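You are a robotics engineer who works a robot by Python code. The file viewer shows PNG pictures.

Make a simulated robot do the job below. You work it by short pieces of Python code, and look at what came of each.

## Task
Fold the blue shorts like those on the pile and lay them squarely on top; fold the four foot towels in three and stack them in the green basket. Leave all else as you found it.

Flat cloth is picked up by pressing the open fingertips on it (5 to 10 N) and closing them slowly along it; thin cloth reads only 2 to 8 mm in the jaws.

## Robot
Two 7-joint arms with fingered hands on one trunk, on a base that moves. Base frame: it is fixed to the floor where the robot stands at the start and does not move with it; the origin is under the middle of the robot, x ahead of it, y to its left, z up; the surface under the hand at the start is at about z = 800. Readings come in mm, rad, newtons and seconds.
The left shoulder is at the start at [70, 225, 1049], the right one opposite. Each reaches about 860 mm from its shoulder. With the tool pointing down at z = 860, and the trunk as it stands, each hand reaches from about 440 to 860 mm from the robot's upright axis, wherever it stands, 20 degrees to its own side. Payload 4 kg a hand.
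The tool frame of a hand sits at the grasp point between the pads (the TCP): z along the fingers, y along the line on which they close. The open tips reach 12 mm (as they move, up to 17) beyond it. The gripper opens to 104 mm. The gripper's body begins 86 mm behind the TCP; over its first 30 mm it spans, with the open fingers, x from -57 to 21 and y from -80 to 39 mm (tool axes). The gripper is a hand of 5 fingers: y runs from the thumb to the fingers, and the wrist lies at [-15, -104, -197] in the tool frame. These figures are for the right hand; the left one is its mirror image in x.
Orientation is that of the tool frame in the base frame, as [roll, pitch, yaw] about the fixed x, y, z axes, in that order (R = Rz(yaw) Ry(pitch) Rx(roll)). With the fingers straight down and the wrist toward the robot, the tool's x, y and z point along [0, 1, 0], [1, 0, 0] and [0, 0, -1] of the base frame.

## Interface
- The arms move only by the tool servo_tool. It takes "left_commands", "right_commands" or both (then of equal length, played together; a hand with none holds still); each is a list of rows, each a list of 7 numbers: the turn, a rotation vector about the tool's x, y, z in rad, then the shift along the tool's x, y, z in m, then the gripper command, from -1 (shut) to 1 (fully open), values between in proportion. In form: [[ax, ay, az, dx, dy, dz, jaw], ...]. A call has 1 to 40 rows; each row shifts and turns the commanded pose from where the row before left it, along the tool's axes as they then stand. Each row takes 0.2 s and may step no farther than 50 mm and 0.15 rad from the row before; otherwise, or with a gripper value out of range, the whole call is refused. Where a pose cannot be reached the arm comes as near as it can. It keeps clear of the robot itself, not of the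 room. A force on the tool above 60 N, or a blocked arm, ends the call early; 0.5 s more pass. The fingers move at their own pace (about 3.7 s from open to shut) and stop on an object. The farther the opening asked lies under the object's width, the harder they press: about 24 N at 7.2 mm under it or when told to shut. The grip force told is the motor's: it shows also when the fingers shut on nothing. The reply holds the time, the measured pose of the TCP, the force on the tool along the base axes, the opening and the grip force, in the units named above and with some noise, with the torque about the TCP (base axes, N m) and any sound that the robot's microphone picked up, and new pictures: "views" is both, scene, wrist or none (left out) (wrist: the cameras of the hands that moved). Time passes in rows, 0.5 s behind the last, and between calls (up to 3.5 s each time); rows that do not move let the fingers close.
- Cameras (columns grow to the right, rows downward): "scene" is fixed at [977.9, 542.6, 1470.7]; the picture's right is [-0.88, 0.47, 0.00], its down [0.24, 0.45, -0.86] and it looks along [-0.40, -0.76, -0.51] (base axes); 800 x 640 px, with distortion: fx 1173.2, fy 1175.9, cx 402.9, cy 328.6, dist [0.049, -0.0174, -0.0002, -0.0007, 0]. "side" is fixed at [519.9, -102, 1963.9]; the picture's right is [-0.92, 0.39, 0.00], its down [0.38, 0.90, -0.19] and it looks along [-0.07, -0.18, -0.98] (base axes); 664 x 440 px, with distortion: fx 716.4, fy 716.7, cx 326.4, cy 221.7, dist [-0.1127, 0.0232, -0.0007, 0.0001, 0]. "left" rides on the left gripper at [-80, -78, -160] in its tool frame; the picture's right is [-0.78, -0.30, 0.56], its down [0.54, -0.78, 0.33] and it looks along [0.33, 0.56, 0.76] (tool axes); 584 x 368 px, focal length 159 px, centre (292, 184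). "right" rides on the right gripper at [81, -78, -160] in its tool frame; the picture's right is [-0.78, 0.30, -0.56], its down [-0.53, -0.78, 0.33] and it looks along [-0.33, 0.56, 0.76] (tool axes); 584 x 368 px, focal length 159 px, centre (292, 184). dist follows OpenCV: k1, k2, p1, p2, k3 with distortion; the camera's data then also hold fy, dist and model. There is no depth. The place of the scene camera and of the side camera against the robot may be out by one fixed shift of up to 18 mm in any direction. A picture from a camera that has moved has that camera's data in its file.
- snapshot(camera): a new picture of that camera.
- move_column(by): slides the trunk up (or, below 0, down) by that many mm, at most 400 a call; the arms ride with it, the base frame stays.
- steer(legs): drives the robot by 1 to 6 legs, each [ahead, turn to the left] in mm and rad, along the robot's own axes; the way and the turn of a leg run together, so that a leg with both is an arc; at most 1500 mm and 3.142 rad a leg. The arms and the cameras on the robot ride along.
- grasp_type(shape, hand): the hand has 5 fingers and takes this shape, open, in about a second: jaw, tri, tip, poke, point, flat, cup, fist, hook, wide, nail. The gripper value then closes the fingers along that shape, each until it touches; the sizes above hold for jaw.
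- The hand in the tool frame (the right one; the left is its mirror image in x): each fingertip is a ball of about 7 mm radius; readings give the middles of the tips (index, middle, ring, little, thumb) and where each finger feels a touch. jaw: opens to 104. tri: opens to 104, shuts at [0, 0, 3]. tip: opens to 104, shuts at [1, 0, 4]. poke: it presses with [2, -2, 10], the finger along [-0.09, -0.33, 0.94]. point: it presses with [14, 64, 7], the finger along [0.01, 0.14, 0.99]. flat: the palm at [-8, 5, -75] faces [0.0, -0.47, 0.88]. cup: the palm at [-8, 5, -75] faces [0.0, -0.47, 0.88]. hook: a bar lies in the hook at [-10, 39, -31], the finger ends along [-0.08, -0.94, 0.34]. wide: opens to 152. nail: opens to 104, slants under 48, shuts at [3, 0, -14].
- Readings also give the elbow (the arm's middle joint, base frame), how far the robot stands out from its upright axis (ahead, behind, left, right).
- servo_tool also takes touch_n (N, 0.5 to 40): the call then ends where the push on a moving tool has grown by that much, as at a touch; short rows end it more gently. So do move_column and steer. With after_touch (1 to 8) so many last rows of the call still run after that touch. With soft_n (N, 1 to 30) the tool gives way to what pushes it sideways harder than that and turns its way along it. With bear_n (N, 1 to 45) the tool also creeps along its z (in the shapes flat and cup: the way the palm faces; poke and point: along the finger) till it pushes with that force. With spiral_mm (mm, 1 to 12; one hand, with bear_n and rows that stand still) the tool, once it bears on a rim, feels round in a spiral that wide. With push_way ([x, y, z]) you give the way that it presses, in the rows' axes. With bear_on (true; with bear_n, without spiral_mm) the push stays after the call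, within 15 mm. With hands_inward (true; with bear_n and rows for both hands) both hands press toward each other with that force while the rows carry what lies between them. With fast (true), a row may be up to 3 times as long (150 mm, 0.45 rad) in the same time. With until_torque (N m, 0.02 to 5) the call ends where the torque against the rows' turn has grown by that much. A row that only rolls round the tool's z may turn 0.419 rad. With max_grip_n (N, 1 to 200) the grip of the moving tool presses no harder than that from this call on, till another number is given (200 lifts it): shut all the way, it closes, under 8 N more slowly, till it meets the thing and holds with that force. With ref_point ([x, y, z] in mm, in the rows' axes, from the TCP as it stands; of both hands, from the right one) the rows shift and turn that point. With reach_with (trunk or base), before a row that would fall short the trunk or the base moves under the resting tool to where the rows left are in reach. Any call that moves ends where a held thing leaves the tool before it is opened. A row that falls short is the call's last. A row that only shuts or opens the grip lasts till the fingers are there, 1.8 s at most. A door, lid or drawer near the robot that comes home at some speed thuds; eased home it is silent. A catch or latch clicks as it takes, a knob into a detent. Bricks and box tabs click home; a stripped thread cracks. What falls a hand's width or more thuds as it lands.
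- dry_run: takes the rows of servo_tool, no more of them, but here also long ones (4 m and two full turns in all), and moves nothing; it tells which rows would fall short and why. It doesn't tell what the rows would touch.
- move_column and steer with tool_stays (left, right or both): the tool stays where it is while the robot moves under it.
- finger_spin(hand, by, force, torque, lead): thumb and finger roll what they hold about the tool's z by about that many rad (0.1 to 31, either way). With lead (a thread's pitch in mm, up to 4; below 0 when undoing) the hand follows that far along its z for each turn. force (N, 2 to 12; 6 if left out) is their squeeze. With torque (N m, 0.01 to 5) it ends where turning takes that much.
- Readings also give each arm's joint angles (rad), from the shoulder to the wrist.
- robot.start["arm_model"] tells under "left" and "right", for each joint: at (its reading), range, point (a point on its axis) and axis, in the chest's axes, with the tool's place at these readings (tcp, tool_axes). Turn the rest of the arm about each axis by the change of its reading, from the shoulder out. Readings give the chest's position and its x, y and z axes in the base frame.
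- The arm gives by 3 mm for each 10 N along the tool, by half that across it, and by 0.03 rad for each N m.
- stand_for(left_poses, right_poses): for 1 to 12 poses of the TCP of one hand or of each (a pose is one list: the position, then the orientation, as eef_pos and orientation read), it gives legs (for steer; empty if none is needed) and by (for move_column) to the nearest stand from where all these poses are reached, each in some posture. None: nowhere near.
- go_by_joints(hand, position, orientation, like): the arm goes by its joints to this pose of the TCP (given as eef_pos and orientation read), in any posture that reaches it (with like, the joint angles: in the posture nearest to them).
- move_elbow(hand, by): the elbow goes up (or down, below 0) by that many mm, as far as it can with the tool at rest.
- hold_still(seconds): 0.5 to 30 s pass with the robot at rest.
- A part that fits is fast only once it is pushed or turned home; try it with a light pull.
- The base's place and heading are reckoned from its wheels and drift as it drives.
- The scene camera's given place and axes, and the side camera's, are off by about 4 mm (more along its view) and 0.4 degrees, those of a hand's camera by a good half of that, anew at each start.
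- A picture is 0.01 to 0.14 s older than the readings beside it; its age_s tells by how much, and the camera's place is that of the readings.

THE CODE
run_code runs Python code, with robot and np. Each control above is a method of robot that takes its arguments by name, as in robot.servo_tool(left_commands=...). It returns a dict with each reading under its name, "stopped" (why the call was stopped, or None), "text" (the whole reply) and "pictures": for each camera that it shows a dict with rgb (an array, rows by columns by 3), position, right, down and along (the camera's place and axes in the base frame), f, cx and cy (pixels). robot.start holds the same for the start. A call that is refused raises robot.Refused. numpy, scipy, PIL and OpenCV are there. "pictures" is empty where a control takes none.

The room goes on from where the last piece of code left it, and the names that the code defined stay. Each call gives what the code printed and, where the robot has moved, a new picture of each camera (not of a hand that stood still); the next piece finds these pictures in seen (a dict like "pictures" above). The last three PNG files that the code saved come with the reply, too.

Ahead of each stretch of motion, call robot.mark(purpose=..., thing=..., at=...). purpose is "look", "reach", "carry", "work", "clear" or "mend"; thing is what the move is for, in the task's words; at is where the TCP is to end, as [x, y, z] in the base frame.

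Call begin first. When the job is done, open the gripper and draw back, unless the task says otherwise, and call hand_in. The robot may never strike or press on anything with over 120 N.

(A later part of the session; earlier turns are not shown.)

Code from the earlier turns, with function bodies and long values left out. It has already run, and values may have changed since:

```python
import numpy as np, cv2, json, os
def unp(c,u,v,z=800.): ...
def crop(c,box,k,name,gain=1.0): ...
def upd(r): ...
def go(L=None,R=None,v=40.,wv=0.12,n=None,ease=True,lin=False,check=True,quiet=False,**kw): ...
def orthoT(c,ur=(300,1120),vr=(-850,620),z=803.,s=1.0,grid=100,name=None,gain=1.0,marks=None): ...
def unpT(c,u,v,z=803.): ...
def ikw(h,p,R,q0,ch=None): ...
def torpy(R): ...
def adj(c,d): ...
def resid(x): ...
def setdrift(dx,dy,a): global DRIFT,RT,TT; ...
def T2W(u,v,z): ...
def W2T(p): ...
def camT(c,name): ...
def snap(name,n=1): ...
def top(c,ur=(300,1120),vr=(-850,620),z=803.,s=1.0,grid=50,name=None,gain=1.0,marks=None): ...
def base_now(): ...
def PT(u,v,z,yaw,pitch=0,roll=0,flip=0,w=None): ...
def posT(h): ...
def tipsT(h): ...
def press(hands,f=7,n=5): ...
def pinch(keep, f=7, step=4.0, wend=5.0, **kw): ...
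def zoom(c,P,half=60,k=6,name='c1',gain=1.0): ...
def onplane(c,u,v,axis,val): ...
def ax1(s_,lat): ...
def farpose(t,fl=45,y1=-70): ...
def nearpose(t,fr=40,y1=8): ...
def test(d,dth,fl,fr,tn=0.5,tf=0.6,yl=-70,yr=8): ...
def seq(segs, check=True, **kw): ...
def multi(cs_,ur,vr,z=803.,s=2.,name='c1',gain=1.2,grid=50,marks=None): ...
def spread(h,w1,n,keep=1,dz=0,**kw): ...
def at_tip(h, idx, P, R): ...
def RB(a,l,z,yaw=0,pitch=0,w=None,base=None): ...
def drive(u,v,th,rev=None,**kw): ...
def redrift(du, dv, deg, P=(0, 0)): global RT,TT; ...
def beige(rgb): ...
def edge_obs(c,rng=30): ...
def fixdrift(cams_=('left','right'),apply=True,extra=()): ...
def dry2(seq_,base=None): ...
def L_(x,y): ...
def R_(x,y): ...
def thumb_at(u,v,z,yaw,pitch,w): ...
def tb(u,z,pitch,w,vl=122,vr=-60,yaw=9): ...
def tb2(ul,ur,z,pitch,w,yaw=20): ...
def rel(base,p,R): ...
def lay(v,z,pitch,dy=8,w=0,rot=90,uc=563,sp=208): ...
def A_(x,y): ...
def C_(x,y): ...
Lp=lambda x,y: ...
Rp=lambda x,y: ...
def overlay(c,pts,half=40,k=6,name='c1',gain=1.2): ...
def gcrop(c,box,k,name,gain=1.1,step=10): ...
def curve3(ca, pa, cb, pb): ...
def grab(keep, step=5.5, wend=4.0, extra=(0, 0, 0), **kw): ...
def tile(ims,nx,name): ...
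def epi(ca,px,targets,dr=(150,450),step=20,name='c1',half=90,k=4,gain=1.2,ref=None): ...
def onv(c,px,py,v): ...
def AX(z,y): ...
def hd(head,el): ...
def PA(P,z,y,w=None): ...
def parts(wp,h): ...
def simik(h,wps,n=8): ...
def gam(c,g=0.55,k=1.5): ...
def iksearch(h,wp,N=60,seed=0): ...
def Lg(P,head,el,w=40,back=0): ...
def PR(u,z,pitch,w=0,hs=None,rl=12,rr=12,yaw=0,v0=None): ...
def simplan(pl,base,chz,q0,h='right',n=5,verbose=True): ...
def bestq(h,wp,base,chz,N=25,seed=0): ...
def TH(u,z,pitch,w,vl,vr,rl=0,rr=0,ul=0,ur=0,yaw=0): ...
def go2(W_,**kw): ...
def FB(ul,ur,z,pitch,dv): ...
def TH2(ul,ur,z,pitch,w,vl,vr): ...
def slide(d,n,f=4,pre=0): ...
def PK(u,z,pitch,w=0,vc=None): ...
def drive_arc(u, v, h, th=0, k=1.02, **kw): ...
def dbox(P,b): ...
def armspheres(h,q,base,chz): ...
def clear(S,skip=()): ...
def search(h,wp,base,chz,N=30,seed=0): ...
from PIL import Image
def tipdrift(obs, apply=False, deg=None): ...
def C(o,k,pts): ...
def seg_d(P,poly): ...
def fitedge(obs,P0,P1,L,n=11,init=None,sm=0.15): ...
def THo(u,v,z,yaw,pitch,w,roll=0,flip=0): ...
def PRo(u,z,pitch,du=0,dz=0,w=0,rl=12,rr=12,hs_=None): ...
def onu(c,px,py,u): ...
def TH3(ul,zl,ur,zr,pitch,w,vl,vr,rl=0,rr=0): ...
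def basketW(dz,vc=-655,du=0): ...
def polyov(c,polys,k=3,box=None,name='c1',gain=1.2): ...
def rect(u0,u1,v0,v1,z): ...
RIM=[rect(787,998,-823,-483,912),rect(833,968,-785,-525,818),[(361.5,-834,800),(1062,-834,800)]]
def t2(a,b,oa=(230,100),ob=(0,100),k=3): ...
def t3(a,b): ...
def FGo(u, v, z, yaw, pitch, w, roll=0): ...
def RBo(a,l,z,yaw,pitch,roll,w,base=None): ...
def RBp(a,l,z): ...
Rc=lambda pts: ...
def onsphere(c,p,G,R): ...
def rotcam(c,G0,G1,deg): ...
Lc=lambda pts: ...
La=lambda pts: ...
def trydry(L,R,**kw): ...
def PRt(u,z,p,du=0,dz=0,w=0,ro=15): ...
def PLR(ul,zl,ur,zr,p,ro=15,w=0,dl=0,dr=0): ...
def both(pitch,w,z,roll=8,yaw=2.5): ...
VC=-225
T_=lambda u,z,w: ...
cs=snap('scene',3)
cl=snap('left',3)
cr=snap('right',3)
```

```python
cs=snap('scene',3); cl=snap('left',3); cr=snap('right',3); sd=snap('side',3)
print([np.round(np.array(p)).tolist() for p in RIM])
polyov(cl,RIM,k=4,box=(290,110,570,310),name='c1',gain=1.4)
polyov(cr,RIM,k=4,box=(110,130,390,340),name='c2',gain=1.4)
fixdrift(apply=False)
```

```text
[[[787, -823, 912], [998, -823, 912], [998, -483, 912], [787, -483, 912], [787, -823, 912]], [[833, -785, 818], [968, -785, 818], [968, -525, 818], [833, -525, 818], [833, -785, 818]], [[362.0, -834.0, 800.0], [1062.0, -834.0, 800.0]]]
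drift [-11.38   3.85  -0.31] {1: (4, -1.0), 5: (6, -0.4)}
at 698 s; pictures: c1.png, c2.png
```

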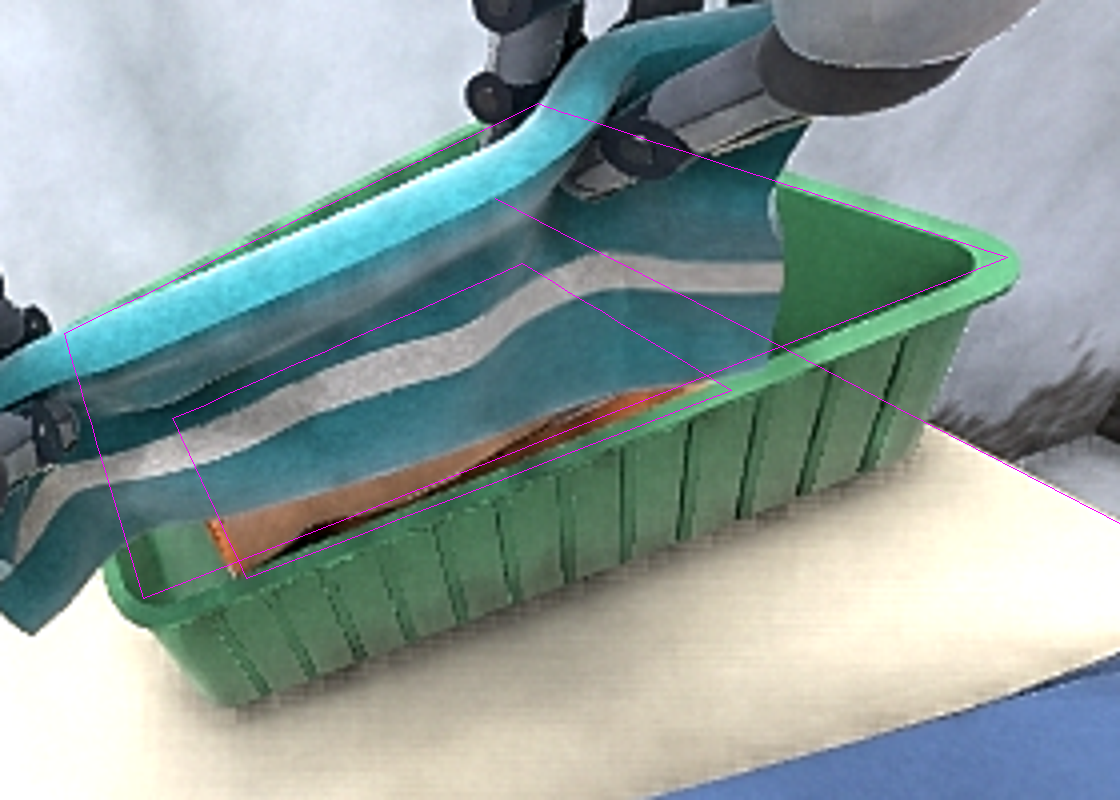

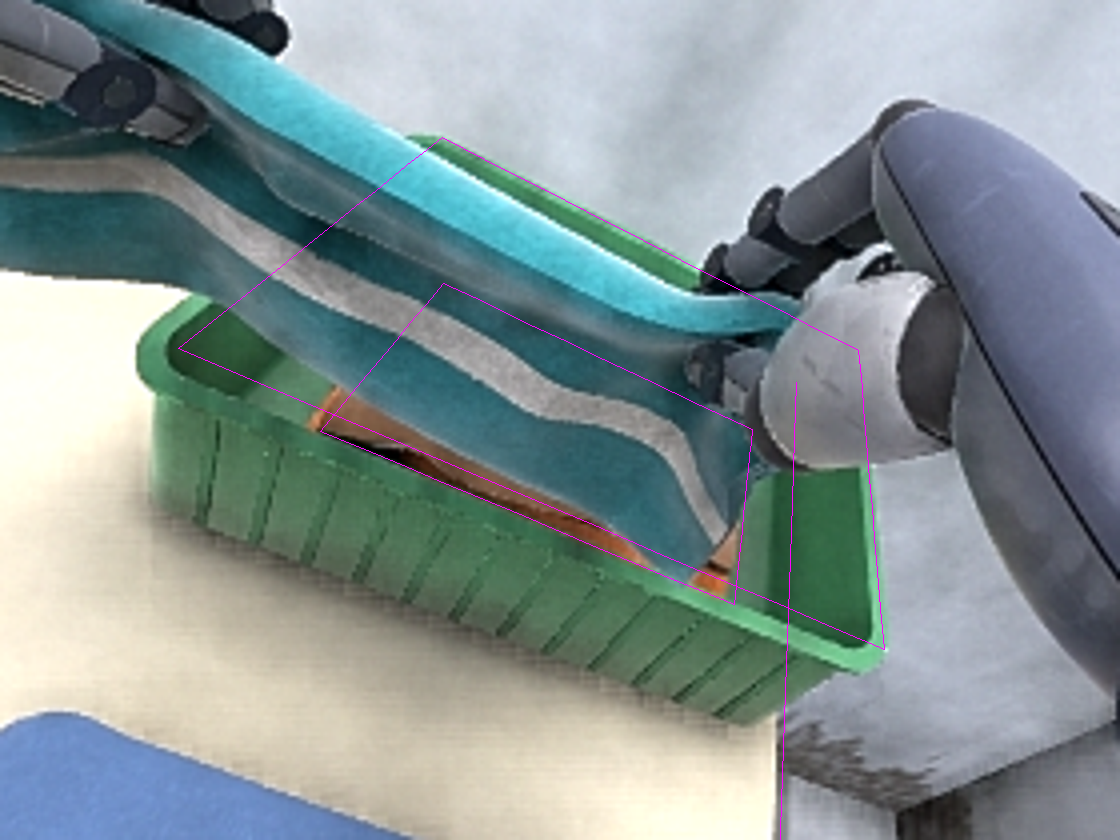

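```python
redrift(-10,3.5,-0.3,(600,base_now()[1]))
cs=snap('scene',3); cl=snap('left',3); cr=snap('right',3); sd=snap('side',3)
a=polyov(cl,RIM,k=3,box=(290,110,570,310),name='c1',gain=1.4)
b=polyov(cr,RIM,k=3,box=(110,130,390,340),name='c1',gain=1.4)
im=Image.new('RGB',(1680,630)); im.paste(a,(0,0)); im.paste(b,(840,0)); im.save('/tmp/c1.png')
tl=tipsT('left'); overlay(cs,[tl[3],tl[1]],half=50,k=5,name='c2')
overlay(sd,[tl[3],tl[1]],half=45,k=6,name='c3')
print(base_now(),posT('left'),posT('right'))
```

```text
(np.float64(156.9), np.float64(-592.5), np.float64(2.6)) [ 773.94213543 -494.6258762  1059.6       ] [ 776.6199162  -652.31712355 1060.6       ]
at 698 s; pictures: c1.png, c2.png, c3.png
```

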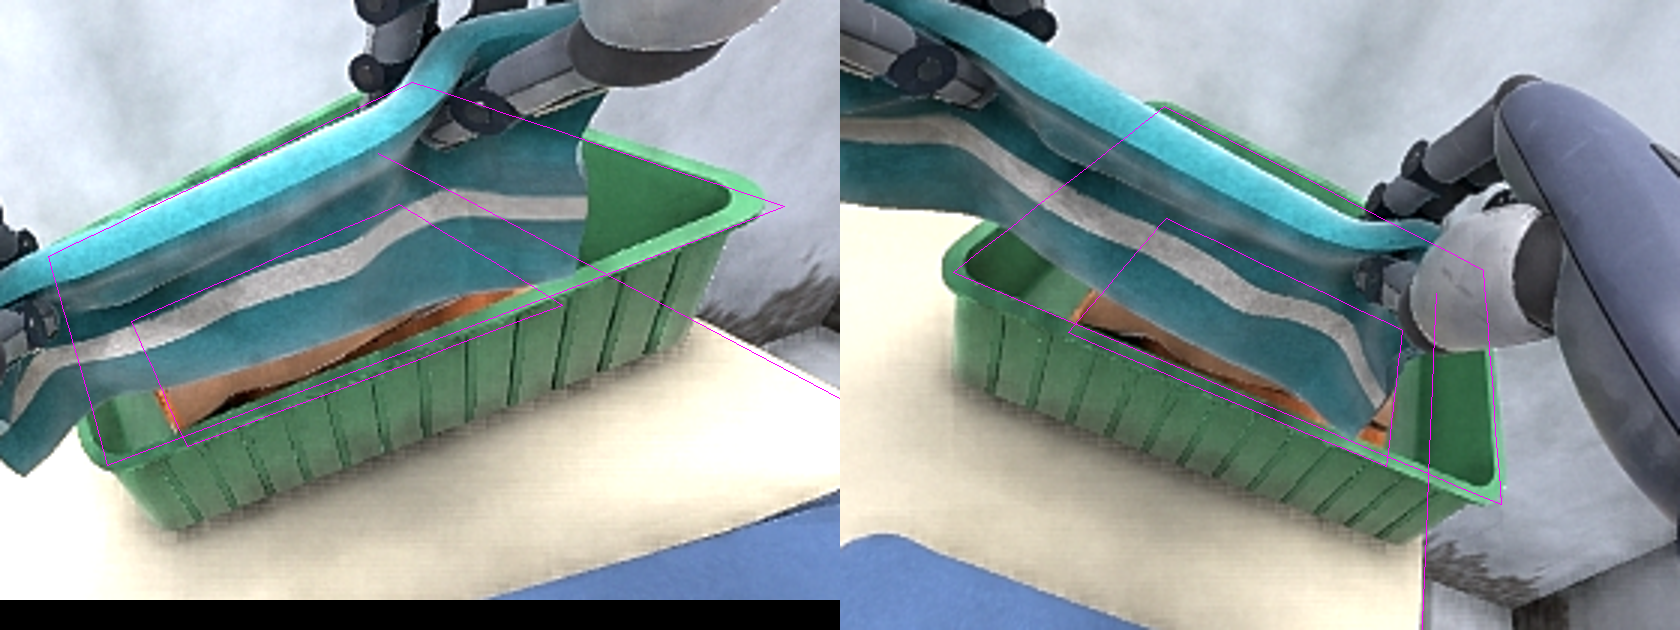

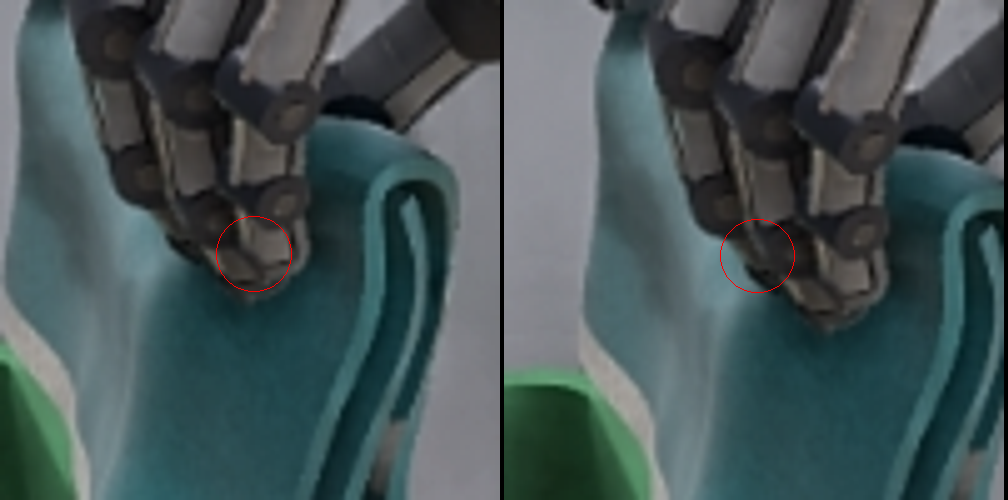

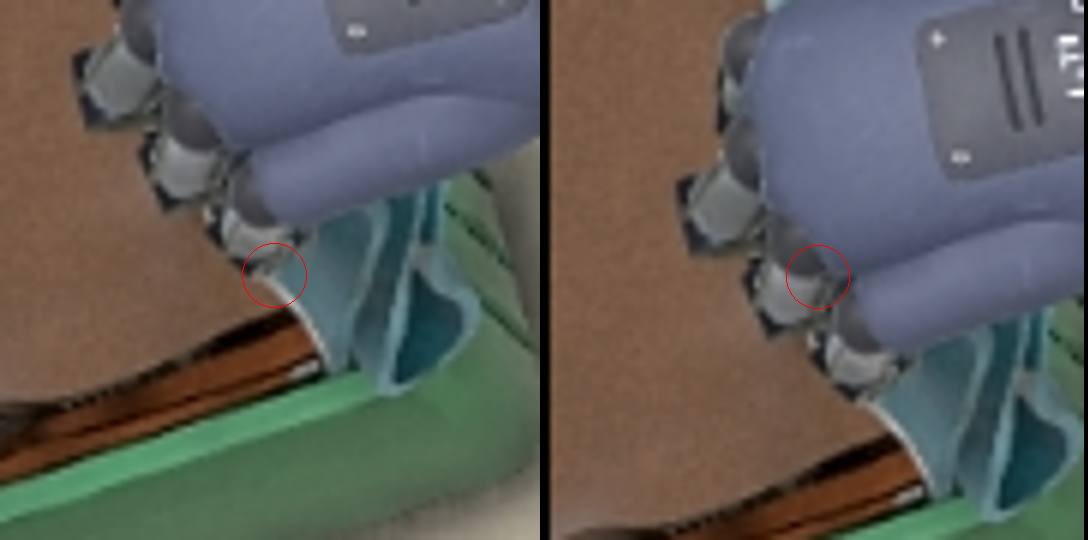

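```python
redrift(3.5,1,0)
VC=-654
W_=[PK(860,1062,25),PK(938,1032,25),PK(963,955,24)]
print(dry2(W_+[PK(964,940,23),PK(955,925,21),PK(917,894,13),PK(877,861,5)]))
r=go2(W_,v=30)
```

```text
every row is in reach
rows 12, wall 30s; err {'left': [78.2, 5.0, 0.1], 'right': [77.9, 6.6, -0.8]}
t=701.4 stopped=None
 left: T[963.0, -577.0, 955.1] F=[-4.3, -0.9, 3.1] w=0.8 g=23.4 elbowT=[518.0, -372.0, 1083.0]
 right: T[962.7, -733.4, 954.2] F=[-0.6, 0.0, -1.7] w=0.0 g=24.3 elbowT=[521.0, -943.0, 1111.0]
  left joints allow a turn about the tool's z of: [0.349, -0.698]
  right joints allow a turn about the tool's z of: [1.396, -0.175]
at 701 s; pictures: scene, right, left, side
```

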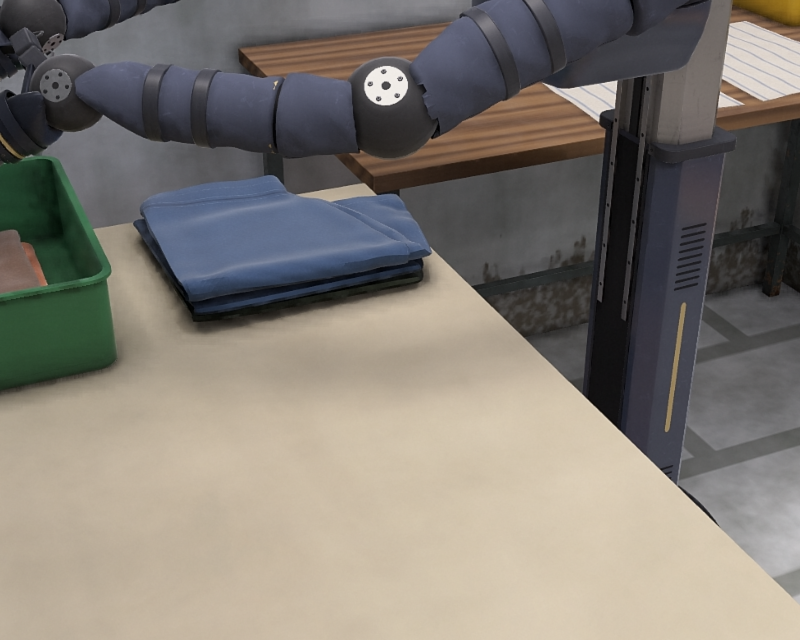

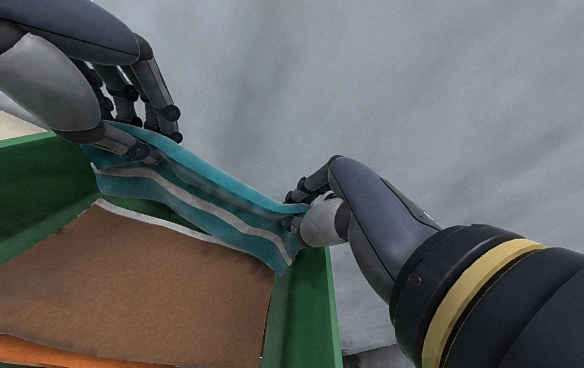

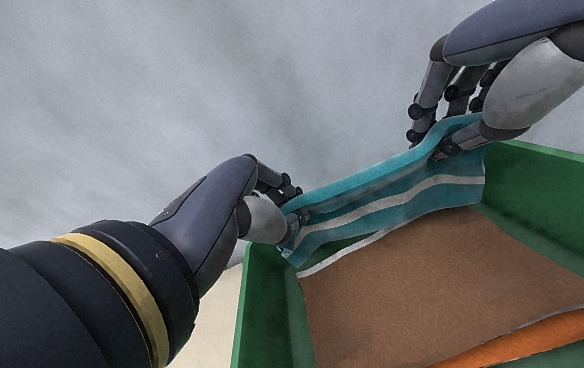

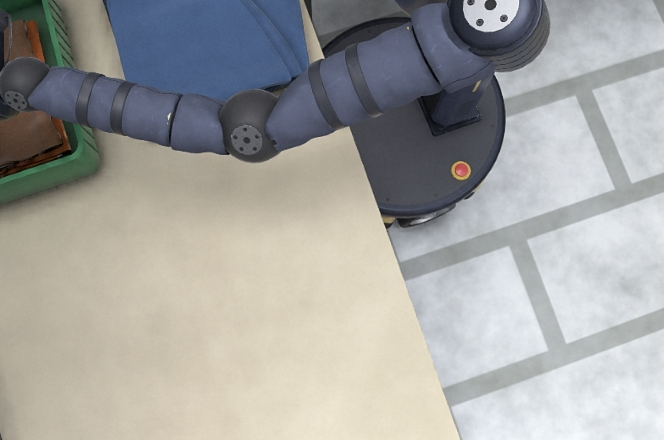

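```python
cl=snap('left',4); cr=snap('right',4)
crop(cl,(260,120,520,310),5,'c1',1.6); crop(cr,(70,130,330,320),5,'c2',1.6)
```

```text
at 702 s; pictures: c1.png, c2.png
```

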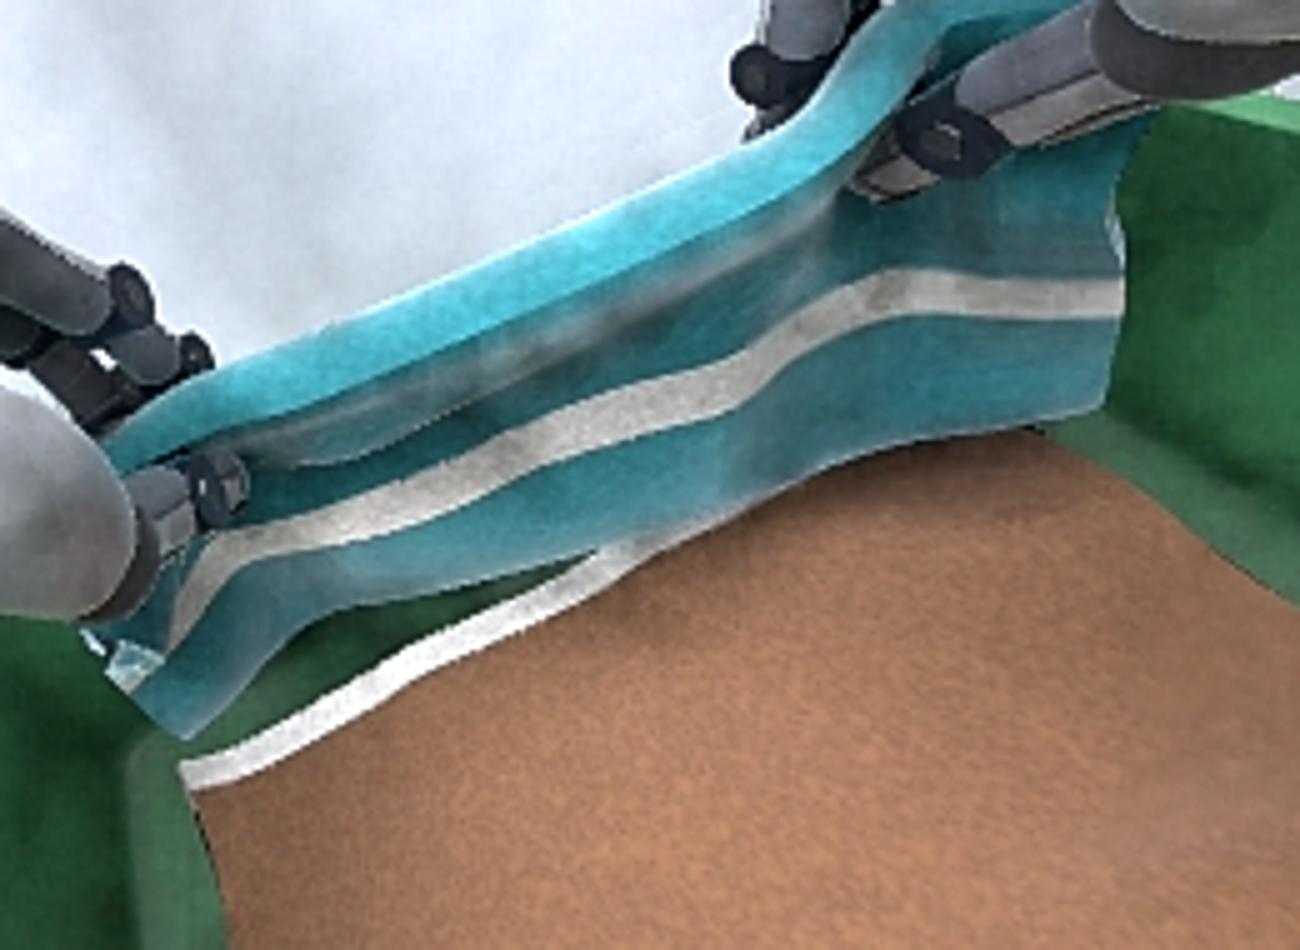

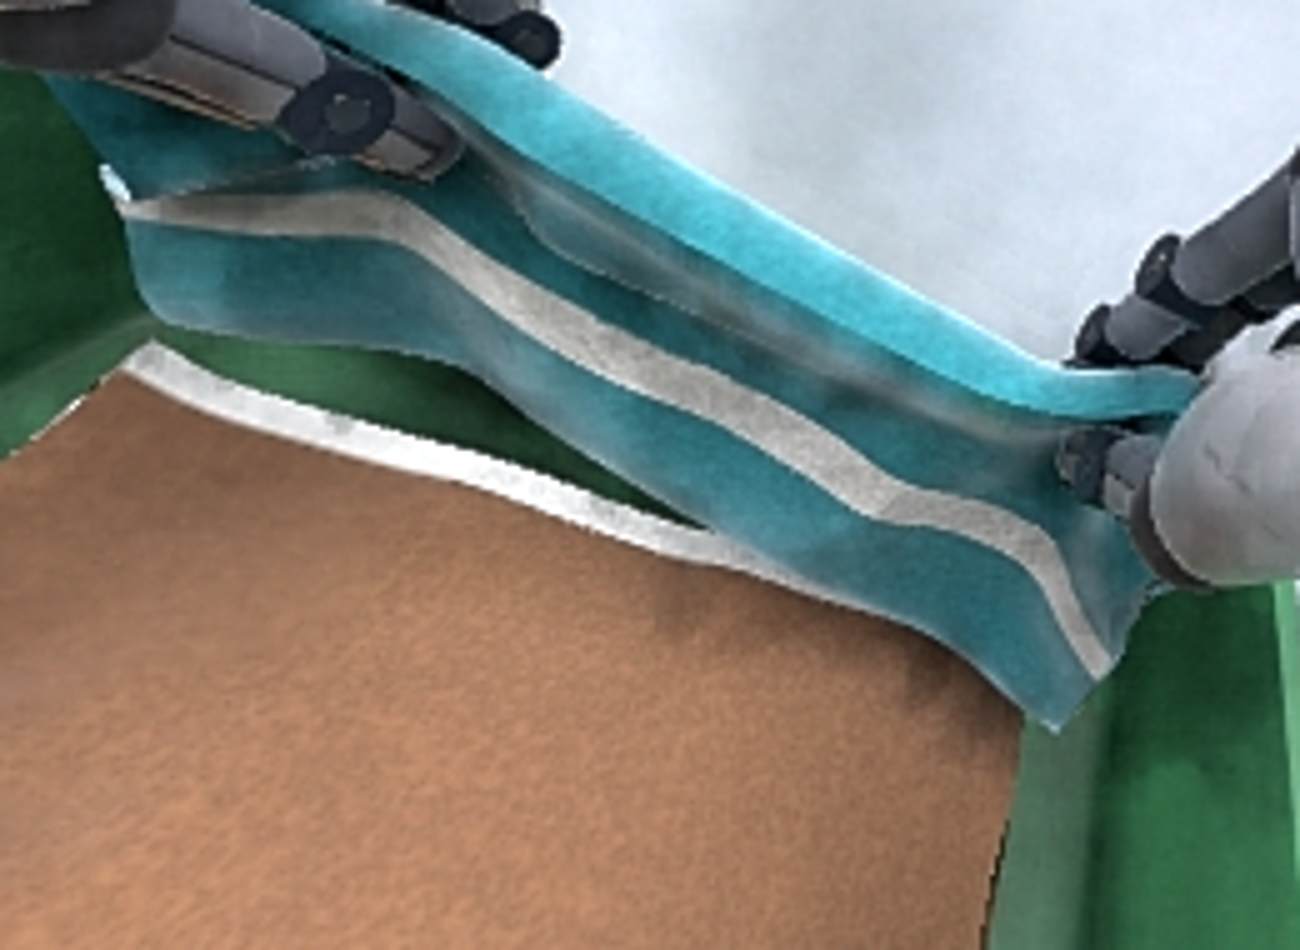

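```python
L=lambda *p:C((260,120),5,[p])[0]; R_=lambda *p:C((70,130),5,[p])[0]
print('teal low left',t3(L(187,738),R_(160,315)))
print('teal low right',t3(L(1105,405),R_(1057,730)))
print('teal stripe right',t3(L(1123,297),R_(1105,672)))
print('brown far left',t3(L(180,762),R_(153,342)))
print('brown stripe in left',t3(L(190,790),R_(122,370)))
bl=[L(*p) for p in [(190,790),(260,770),(330,732),(420,682),(500,638),(590,595),(680,545),(760,503)]]
br=[R_(*p) for p in [(122,370),(210,418),(320,447),(440,478),(560,520),(680,560),(760,578),(860,607)]]
print(curve3(cl,bl,cr,br))
```

```text
teal low left ([943.7, -538.6, 879.4], 0.6)
teal low right ([934.9, -770.7, 875.0], 1.1)
teal stripe right ([931.8, -765.8, 913.0], 1.7)
brown far left ([952.5, -524.8, 853.8], 0.9)
brown stripe in left ([944.6, -525.8, 851.5], 0.9)
[[1476.4 -117.  -129.9    0.    69. ]
 [ 999.4 -515.4  746.5    0.    54. ]
 [ 984.8 -557.   780.6    0.    76. ]
 [1068.4 -584.4  639.2    0.   127. ]
 [1124.  -637.3  552.3    0.   159. ]
 [1015.5 -672.2  746.4    0.   169. ]
 [1026.  -716.2  737.3    0.   196. ]
 [ 961.6 -710.5  847.7    2.2  198. ]]
at 702 s; pictures: none, as the robot has not moved
```

```python
r=go2([PK(964,940,23),PK(956,924,21),PK(918,895,13),PK(876,864,5)],v=14)
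```

```text
rows 12, wall 36s; err {'left': [78.3, 7.3, -0.4], 'right': [78.3, 7.9, 0.9]}
t=704.5 stopped=None
 left: T[876.1, -574.8, 863.6] F=[-0.6, -3.8, 1.5] w=0.8 g=24.0 elbowT=[496.0, -347.0, 1042.0]
 right: T[876.1, -732.1, 864.9] F=[0.2, 1.5, -0.1] w=0.0 g=23.6 elbowT=[505.0, -965.0, 1096.0]
  left joints allow a turn about the tool's z of: [1.047, -0.873]
  right joints allow a turn about the tool's z of: [1.571, -0.349]
at 705 s; pictures: scene, right, left, side
```

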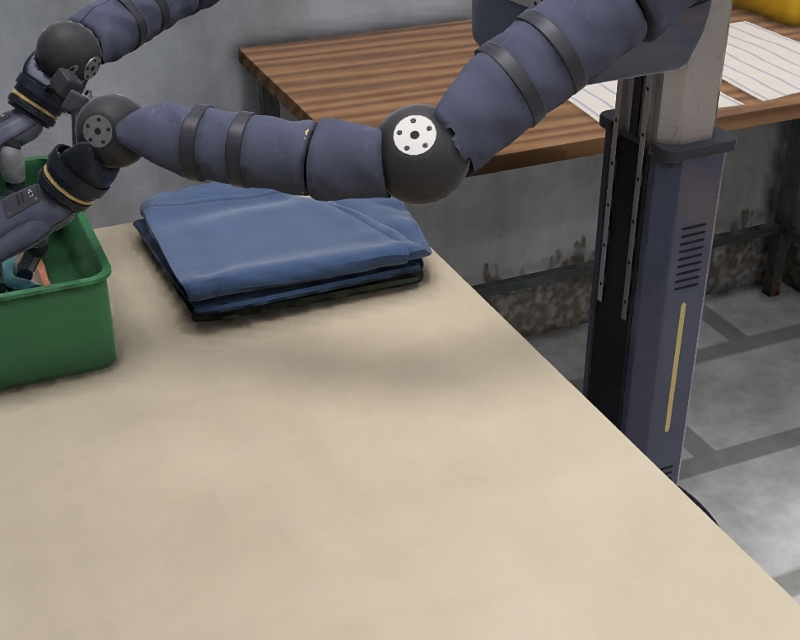

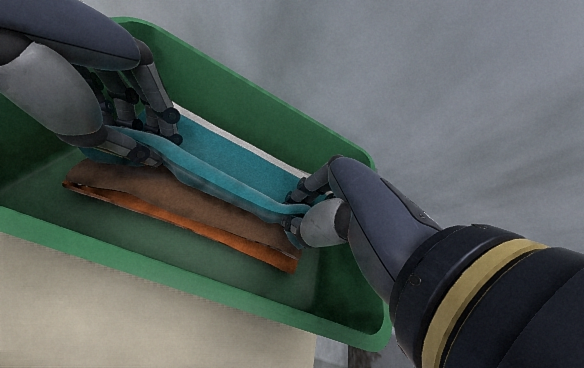

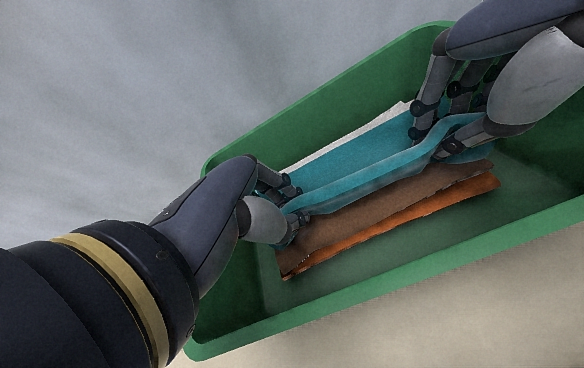

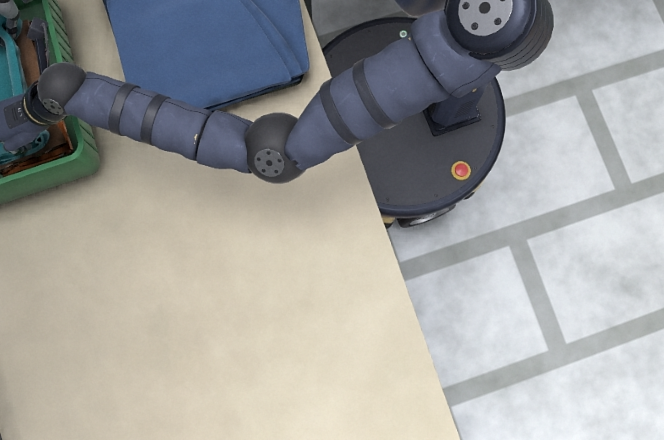

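```python
cl=snap('left',4); cr=snap('right',4)
crop(cl,(250,80,520,300),5,'c1',1.8); crop(cr,(50,80,330,300),5,'c2',1.8)
sd=snap('side',3); crop(sd,(0,0,110,210),6,'c3',1.4)
```

```text
at 705 s; pictures: c1.png, c2.png, c3.png
```

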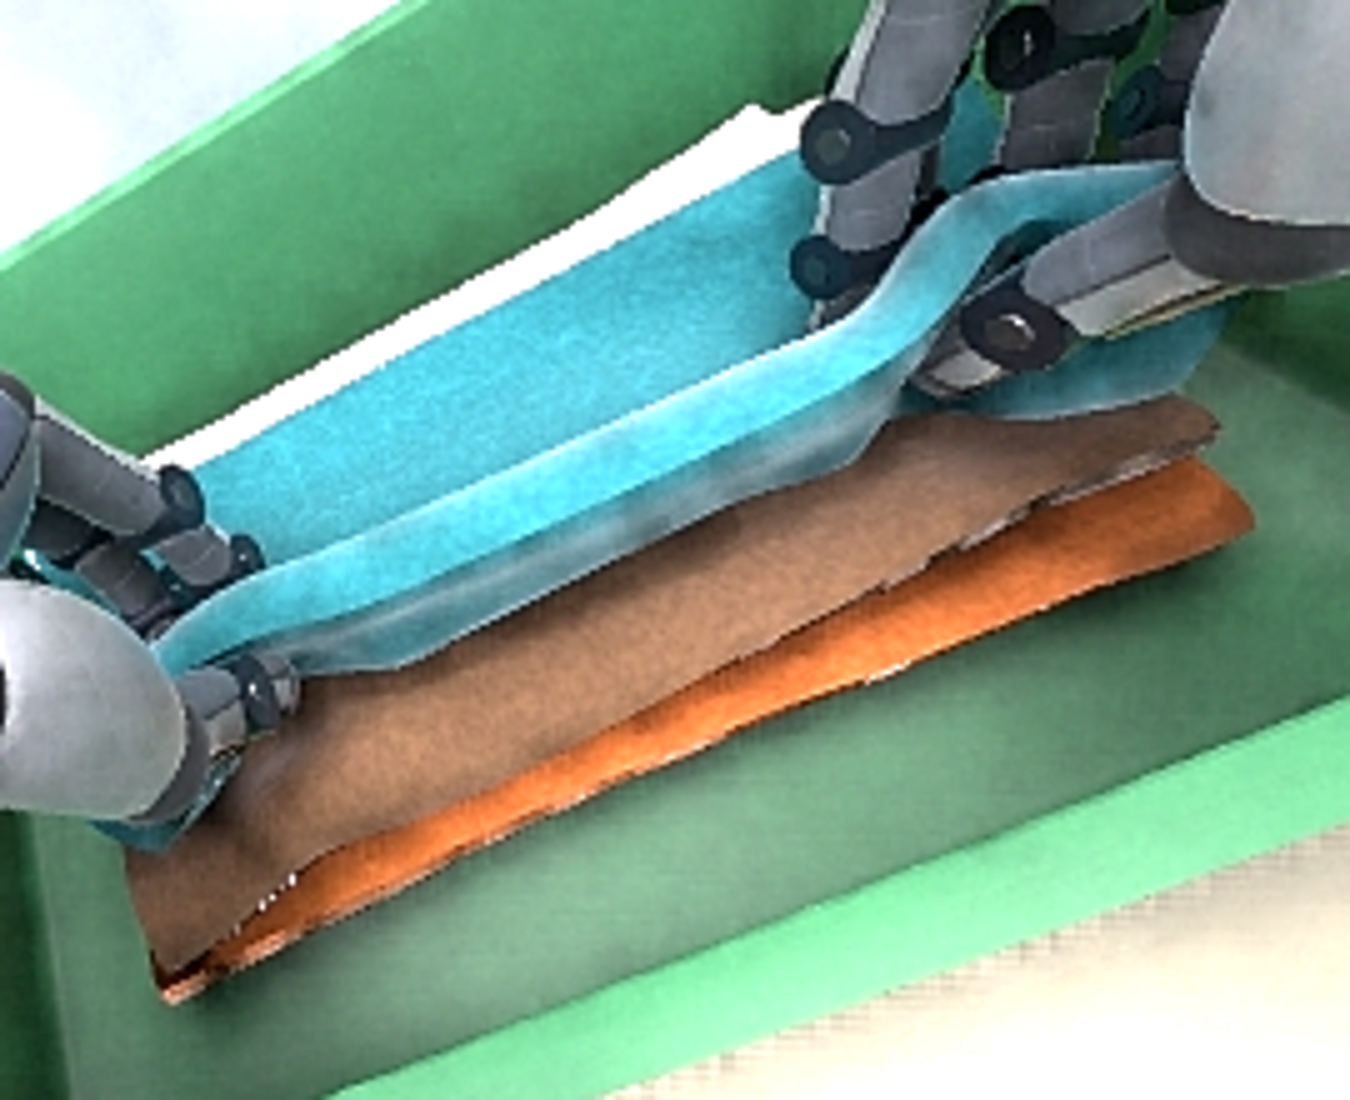

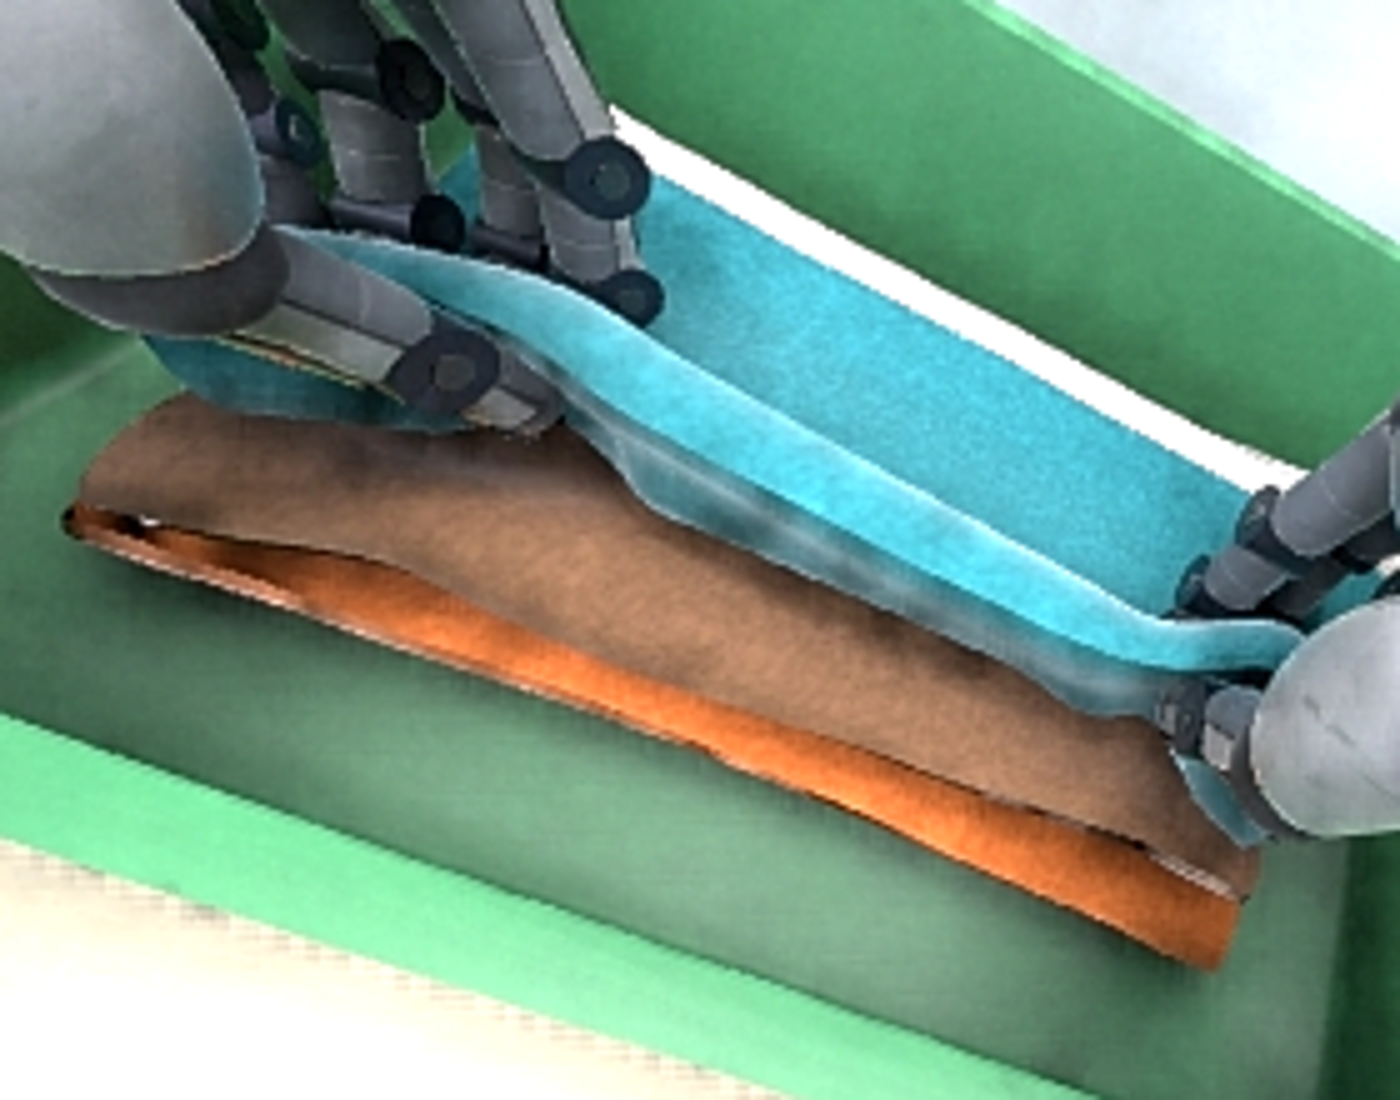

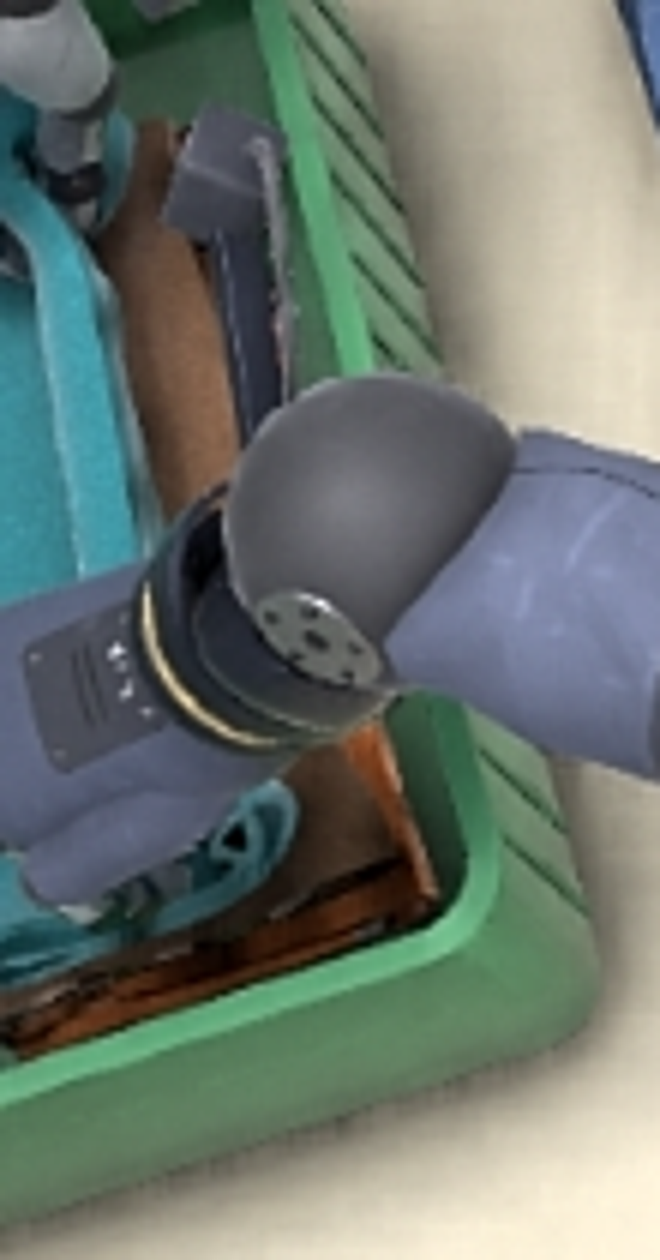

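```python
L=lambda *p:C((250,80),5,[p])[0]; R_=lambda *p:C((50,80),5,[p])[0]
print('brown near left',t3(L(160,968),R_(80,503)))
print('brown near right',t3(L(1218,435),R_(1245,897)))
print('orange near left',t3(L(170,1000),R_(65,527)))
print('orange near right',t3(L(1253,527),R_(1217,970)))
for z in (850,860,870):
    print(z,[np.round(unp(cl,*L(*p),z)).tolist() for p in [(200,435),(450,295),(600,205),(750,105),(800,103)]],[np.round(unp(cr,*R_(*p),z)).tolist() for p in [(620,108),(900,272),(1200,430)]])
```

```text
brown near left ([825.1, -528.4, 832.0], 1.8)
brown near right ([838.3, -769.3, 845.5], 1.2)
orange near left ([820.2, -526.2, 825.9], 0.7)
orange near right ([826.3, -776.1, 822.4], 1.3)
850 [[965.0, -587.0, 850.0], [966.0, -675.0, 850.0], [970.0, -725.0, 850.0], [977.0, -774.0, 850.0], [967.0, -782.0, 850.0]] [[965.0, -530.0, 850.0], [960.0, -616.0, 850.0], [962.0, -717.0, 850.0]]
860 [[954.0, -589.0, 860.0], [956.0, -672.0, 860.0], [959.0, -719.0, 860.0], [966.0, -766.0, 860.0], [957.0, -773.0, 860.0]] [[955.0, -539.0, 860.0], [950.0, -620.0, 860.0], [952.0, -715.0, 860.0]]
870 [[944.0, -591.0, 870.0], [946.0, -669.0, 870.0], [949.0, -713.0, 870.0], [955.0, -757.0, 870.0], [947.0, -764.0, 870.0]] [[945.0, -548.0, 870.0], [941.0, -624.0, 870.0], [942.0, -714.0, 870.0]]
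at 705 s; pictures: none, as the robot has not moved
```

```python
robot.mark(purpose='clear',thing='teal foot towel',at=T2W(866,-654,975).round().tolist())
r=seq([(*PK(870,870,5,w=22),5),(*PK(865,875,5,w=64),8),(*PK(866,909,5,w=64),2),(*PK(866,975,8,w=64),3)])
```

```text
wall 52s
t=710.7 stopped=None
 left: T[866.2, -573.9, 975.2] F=[-1.8, -0.2, -0.7] w=64.4 g=0.1 elbowT=[508.0, -322.0, 1070.0]
 right: T[865.8, -733.8, 974.8] F=[-0.1, -0.4, -0.5] w=65.2 g=0.1 elbowT=[503.0, -994.0, 1140.0]
  left joints allow a turn about the tool's z of: [1.396, -1.222]
  right joints allow a turn about the tool's z of: [1.92, -1.571]
at 711 s; pictures: scene, right, left, side
```

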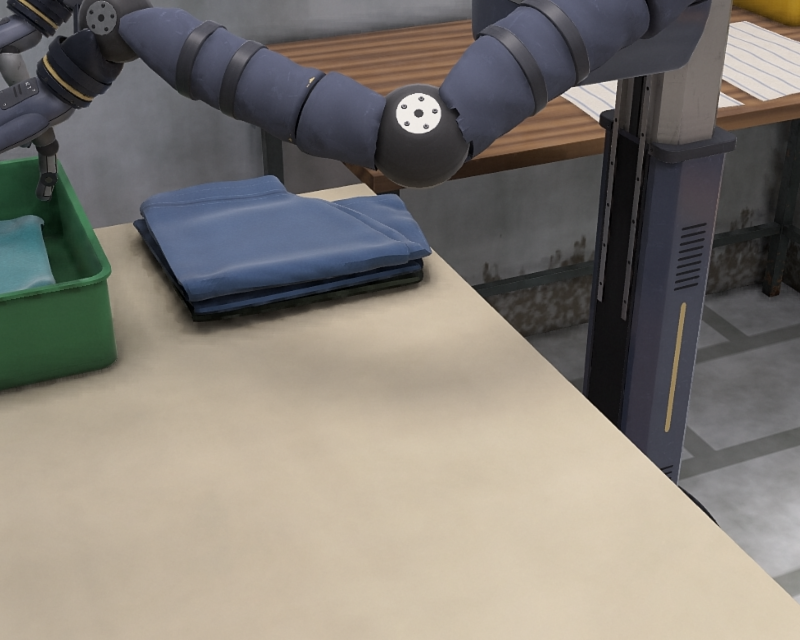

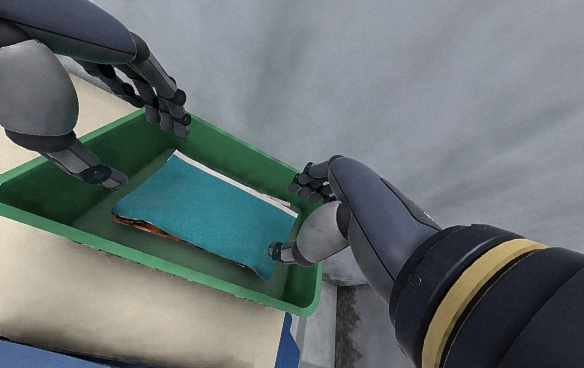

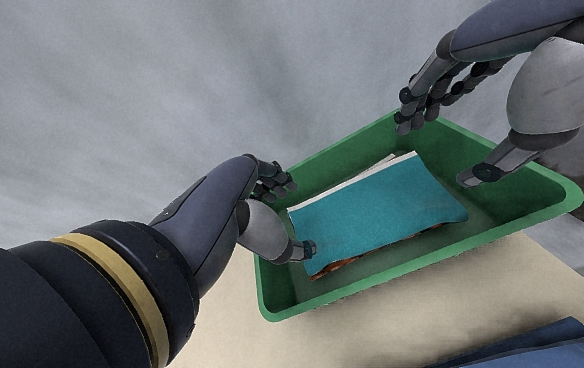

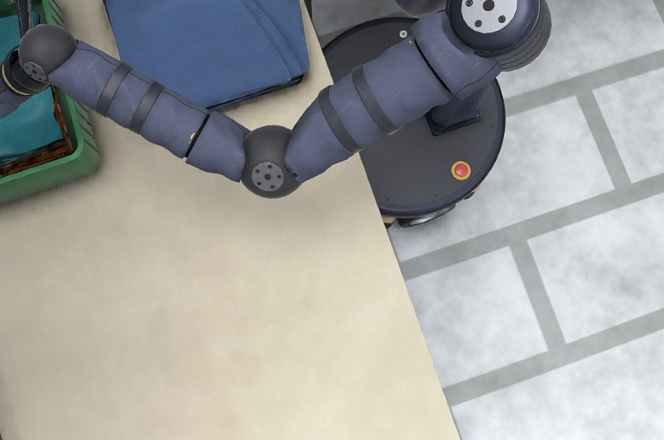

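```python
cl=snap('left',4); cr=snap('right',4)
crop(cl,(270,130,490,300),6,'c1',1.5); crop(cr,(95,130,315,300),6,'c2',1.5)
```

```text
at 711 s; pictures: c1.png, c2.png
```

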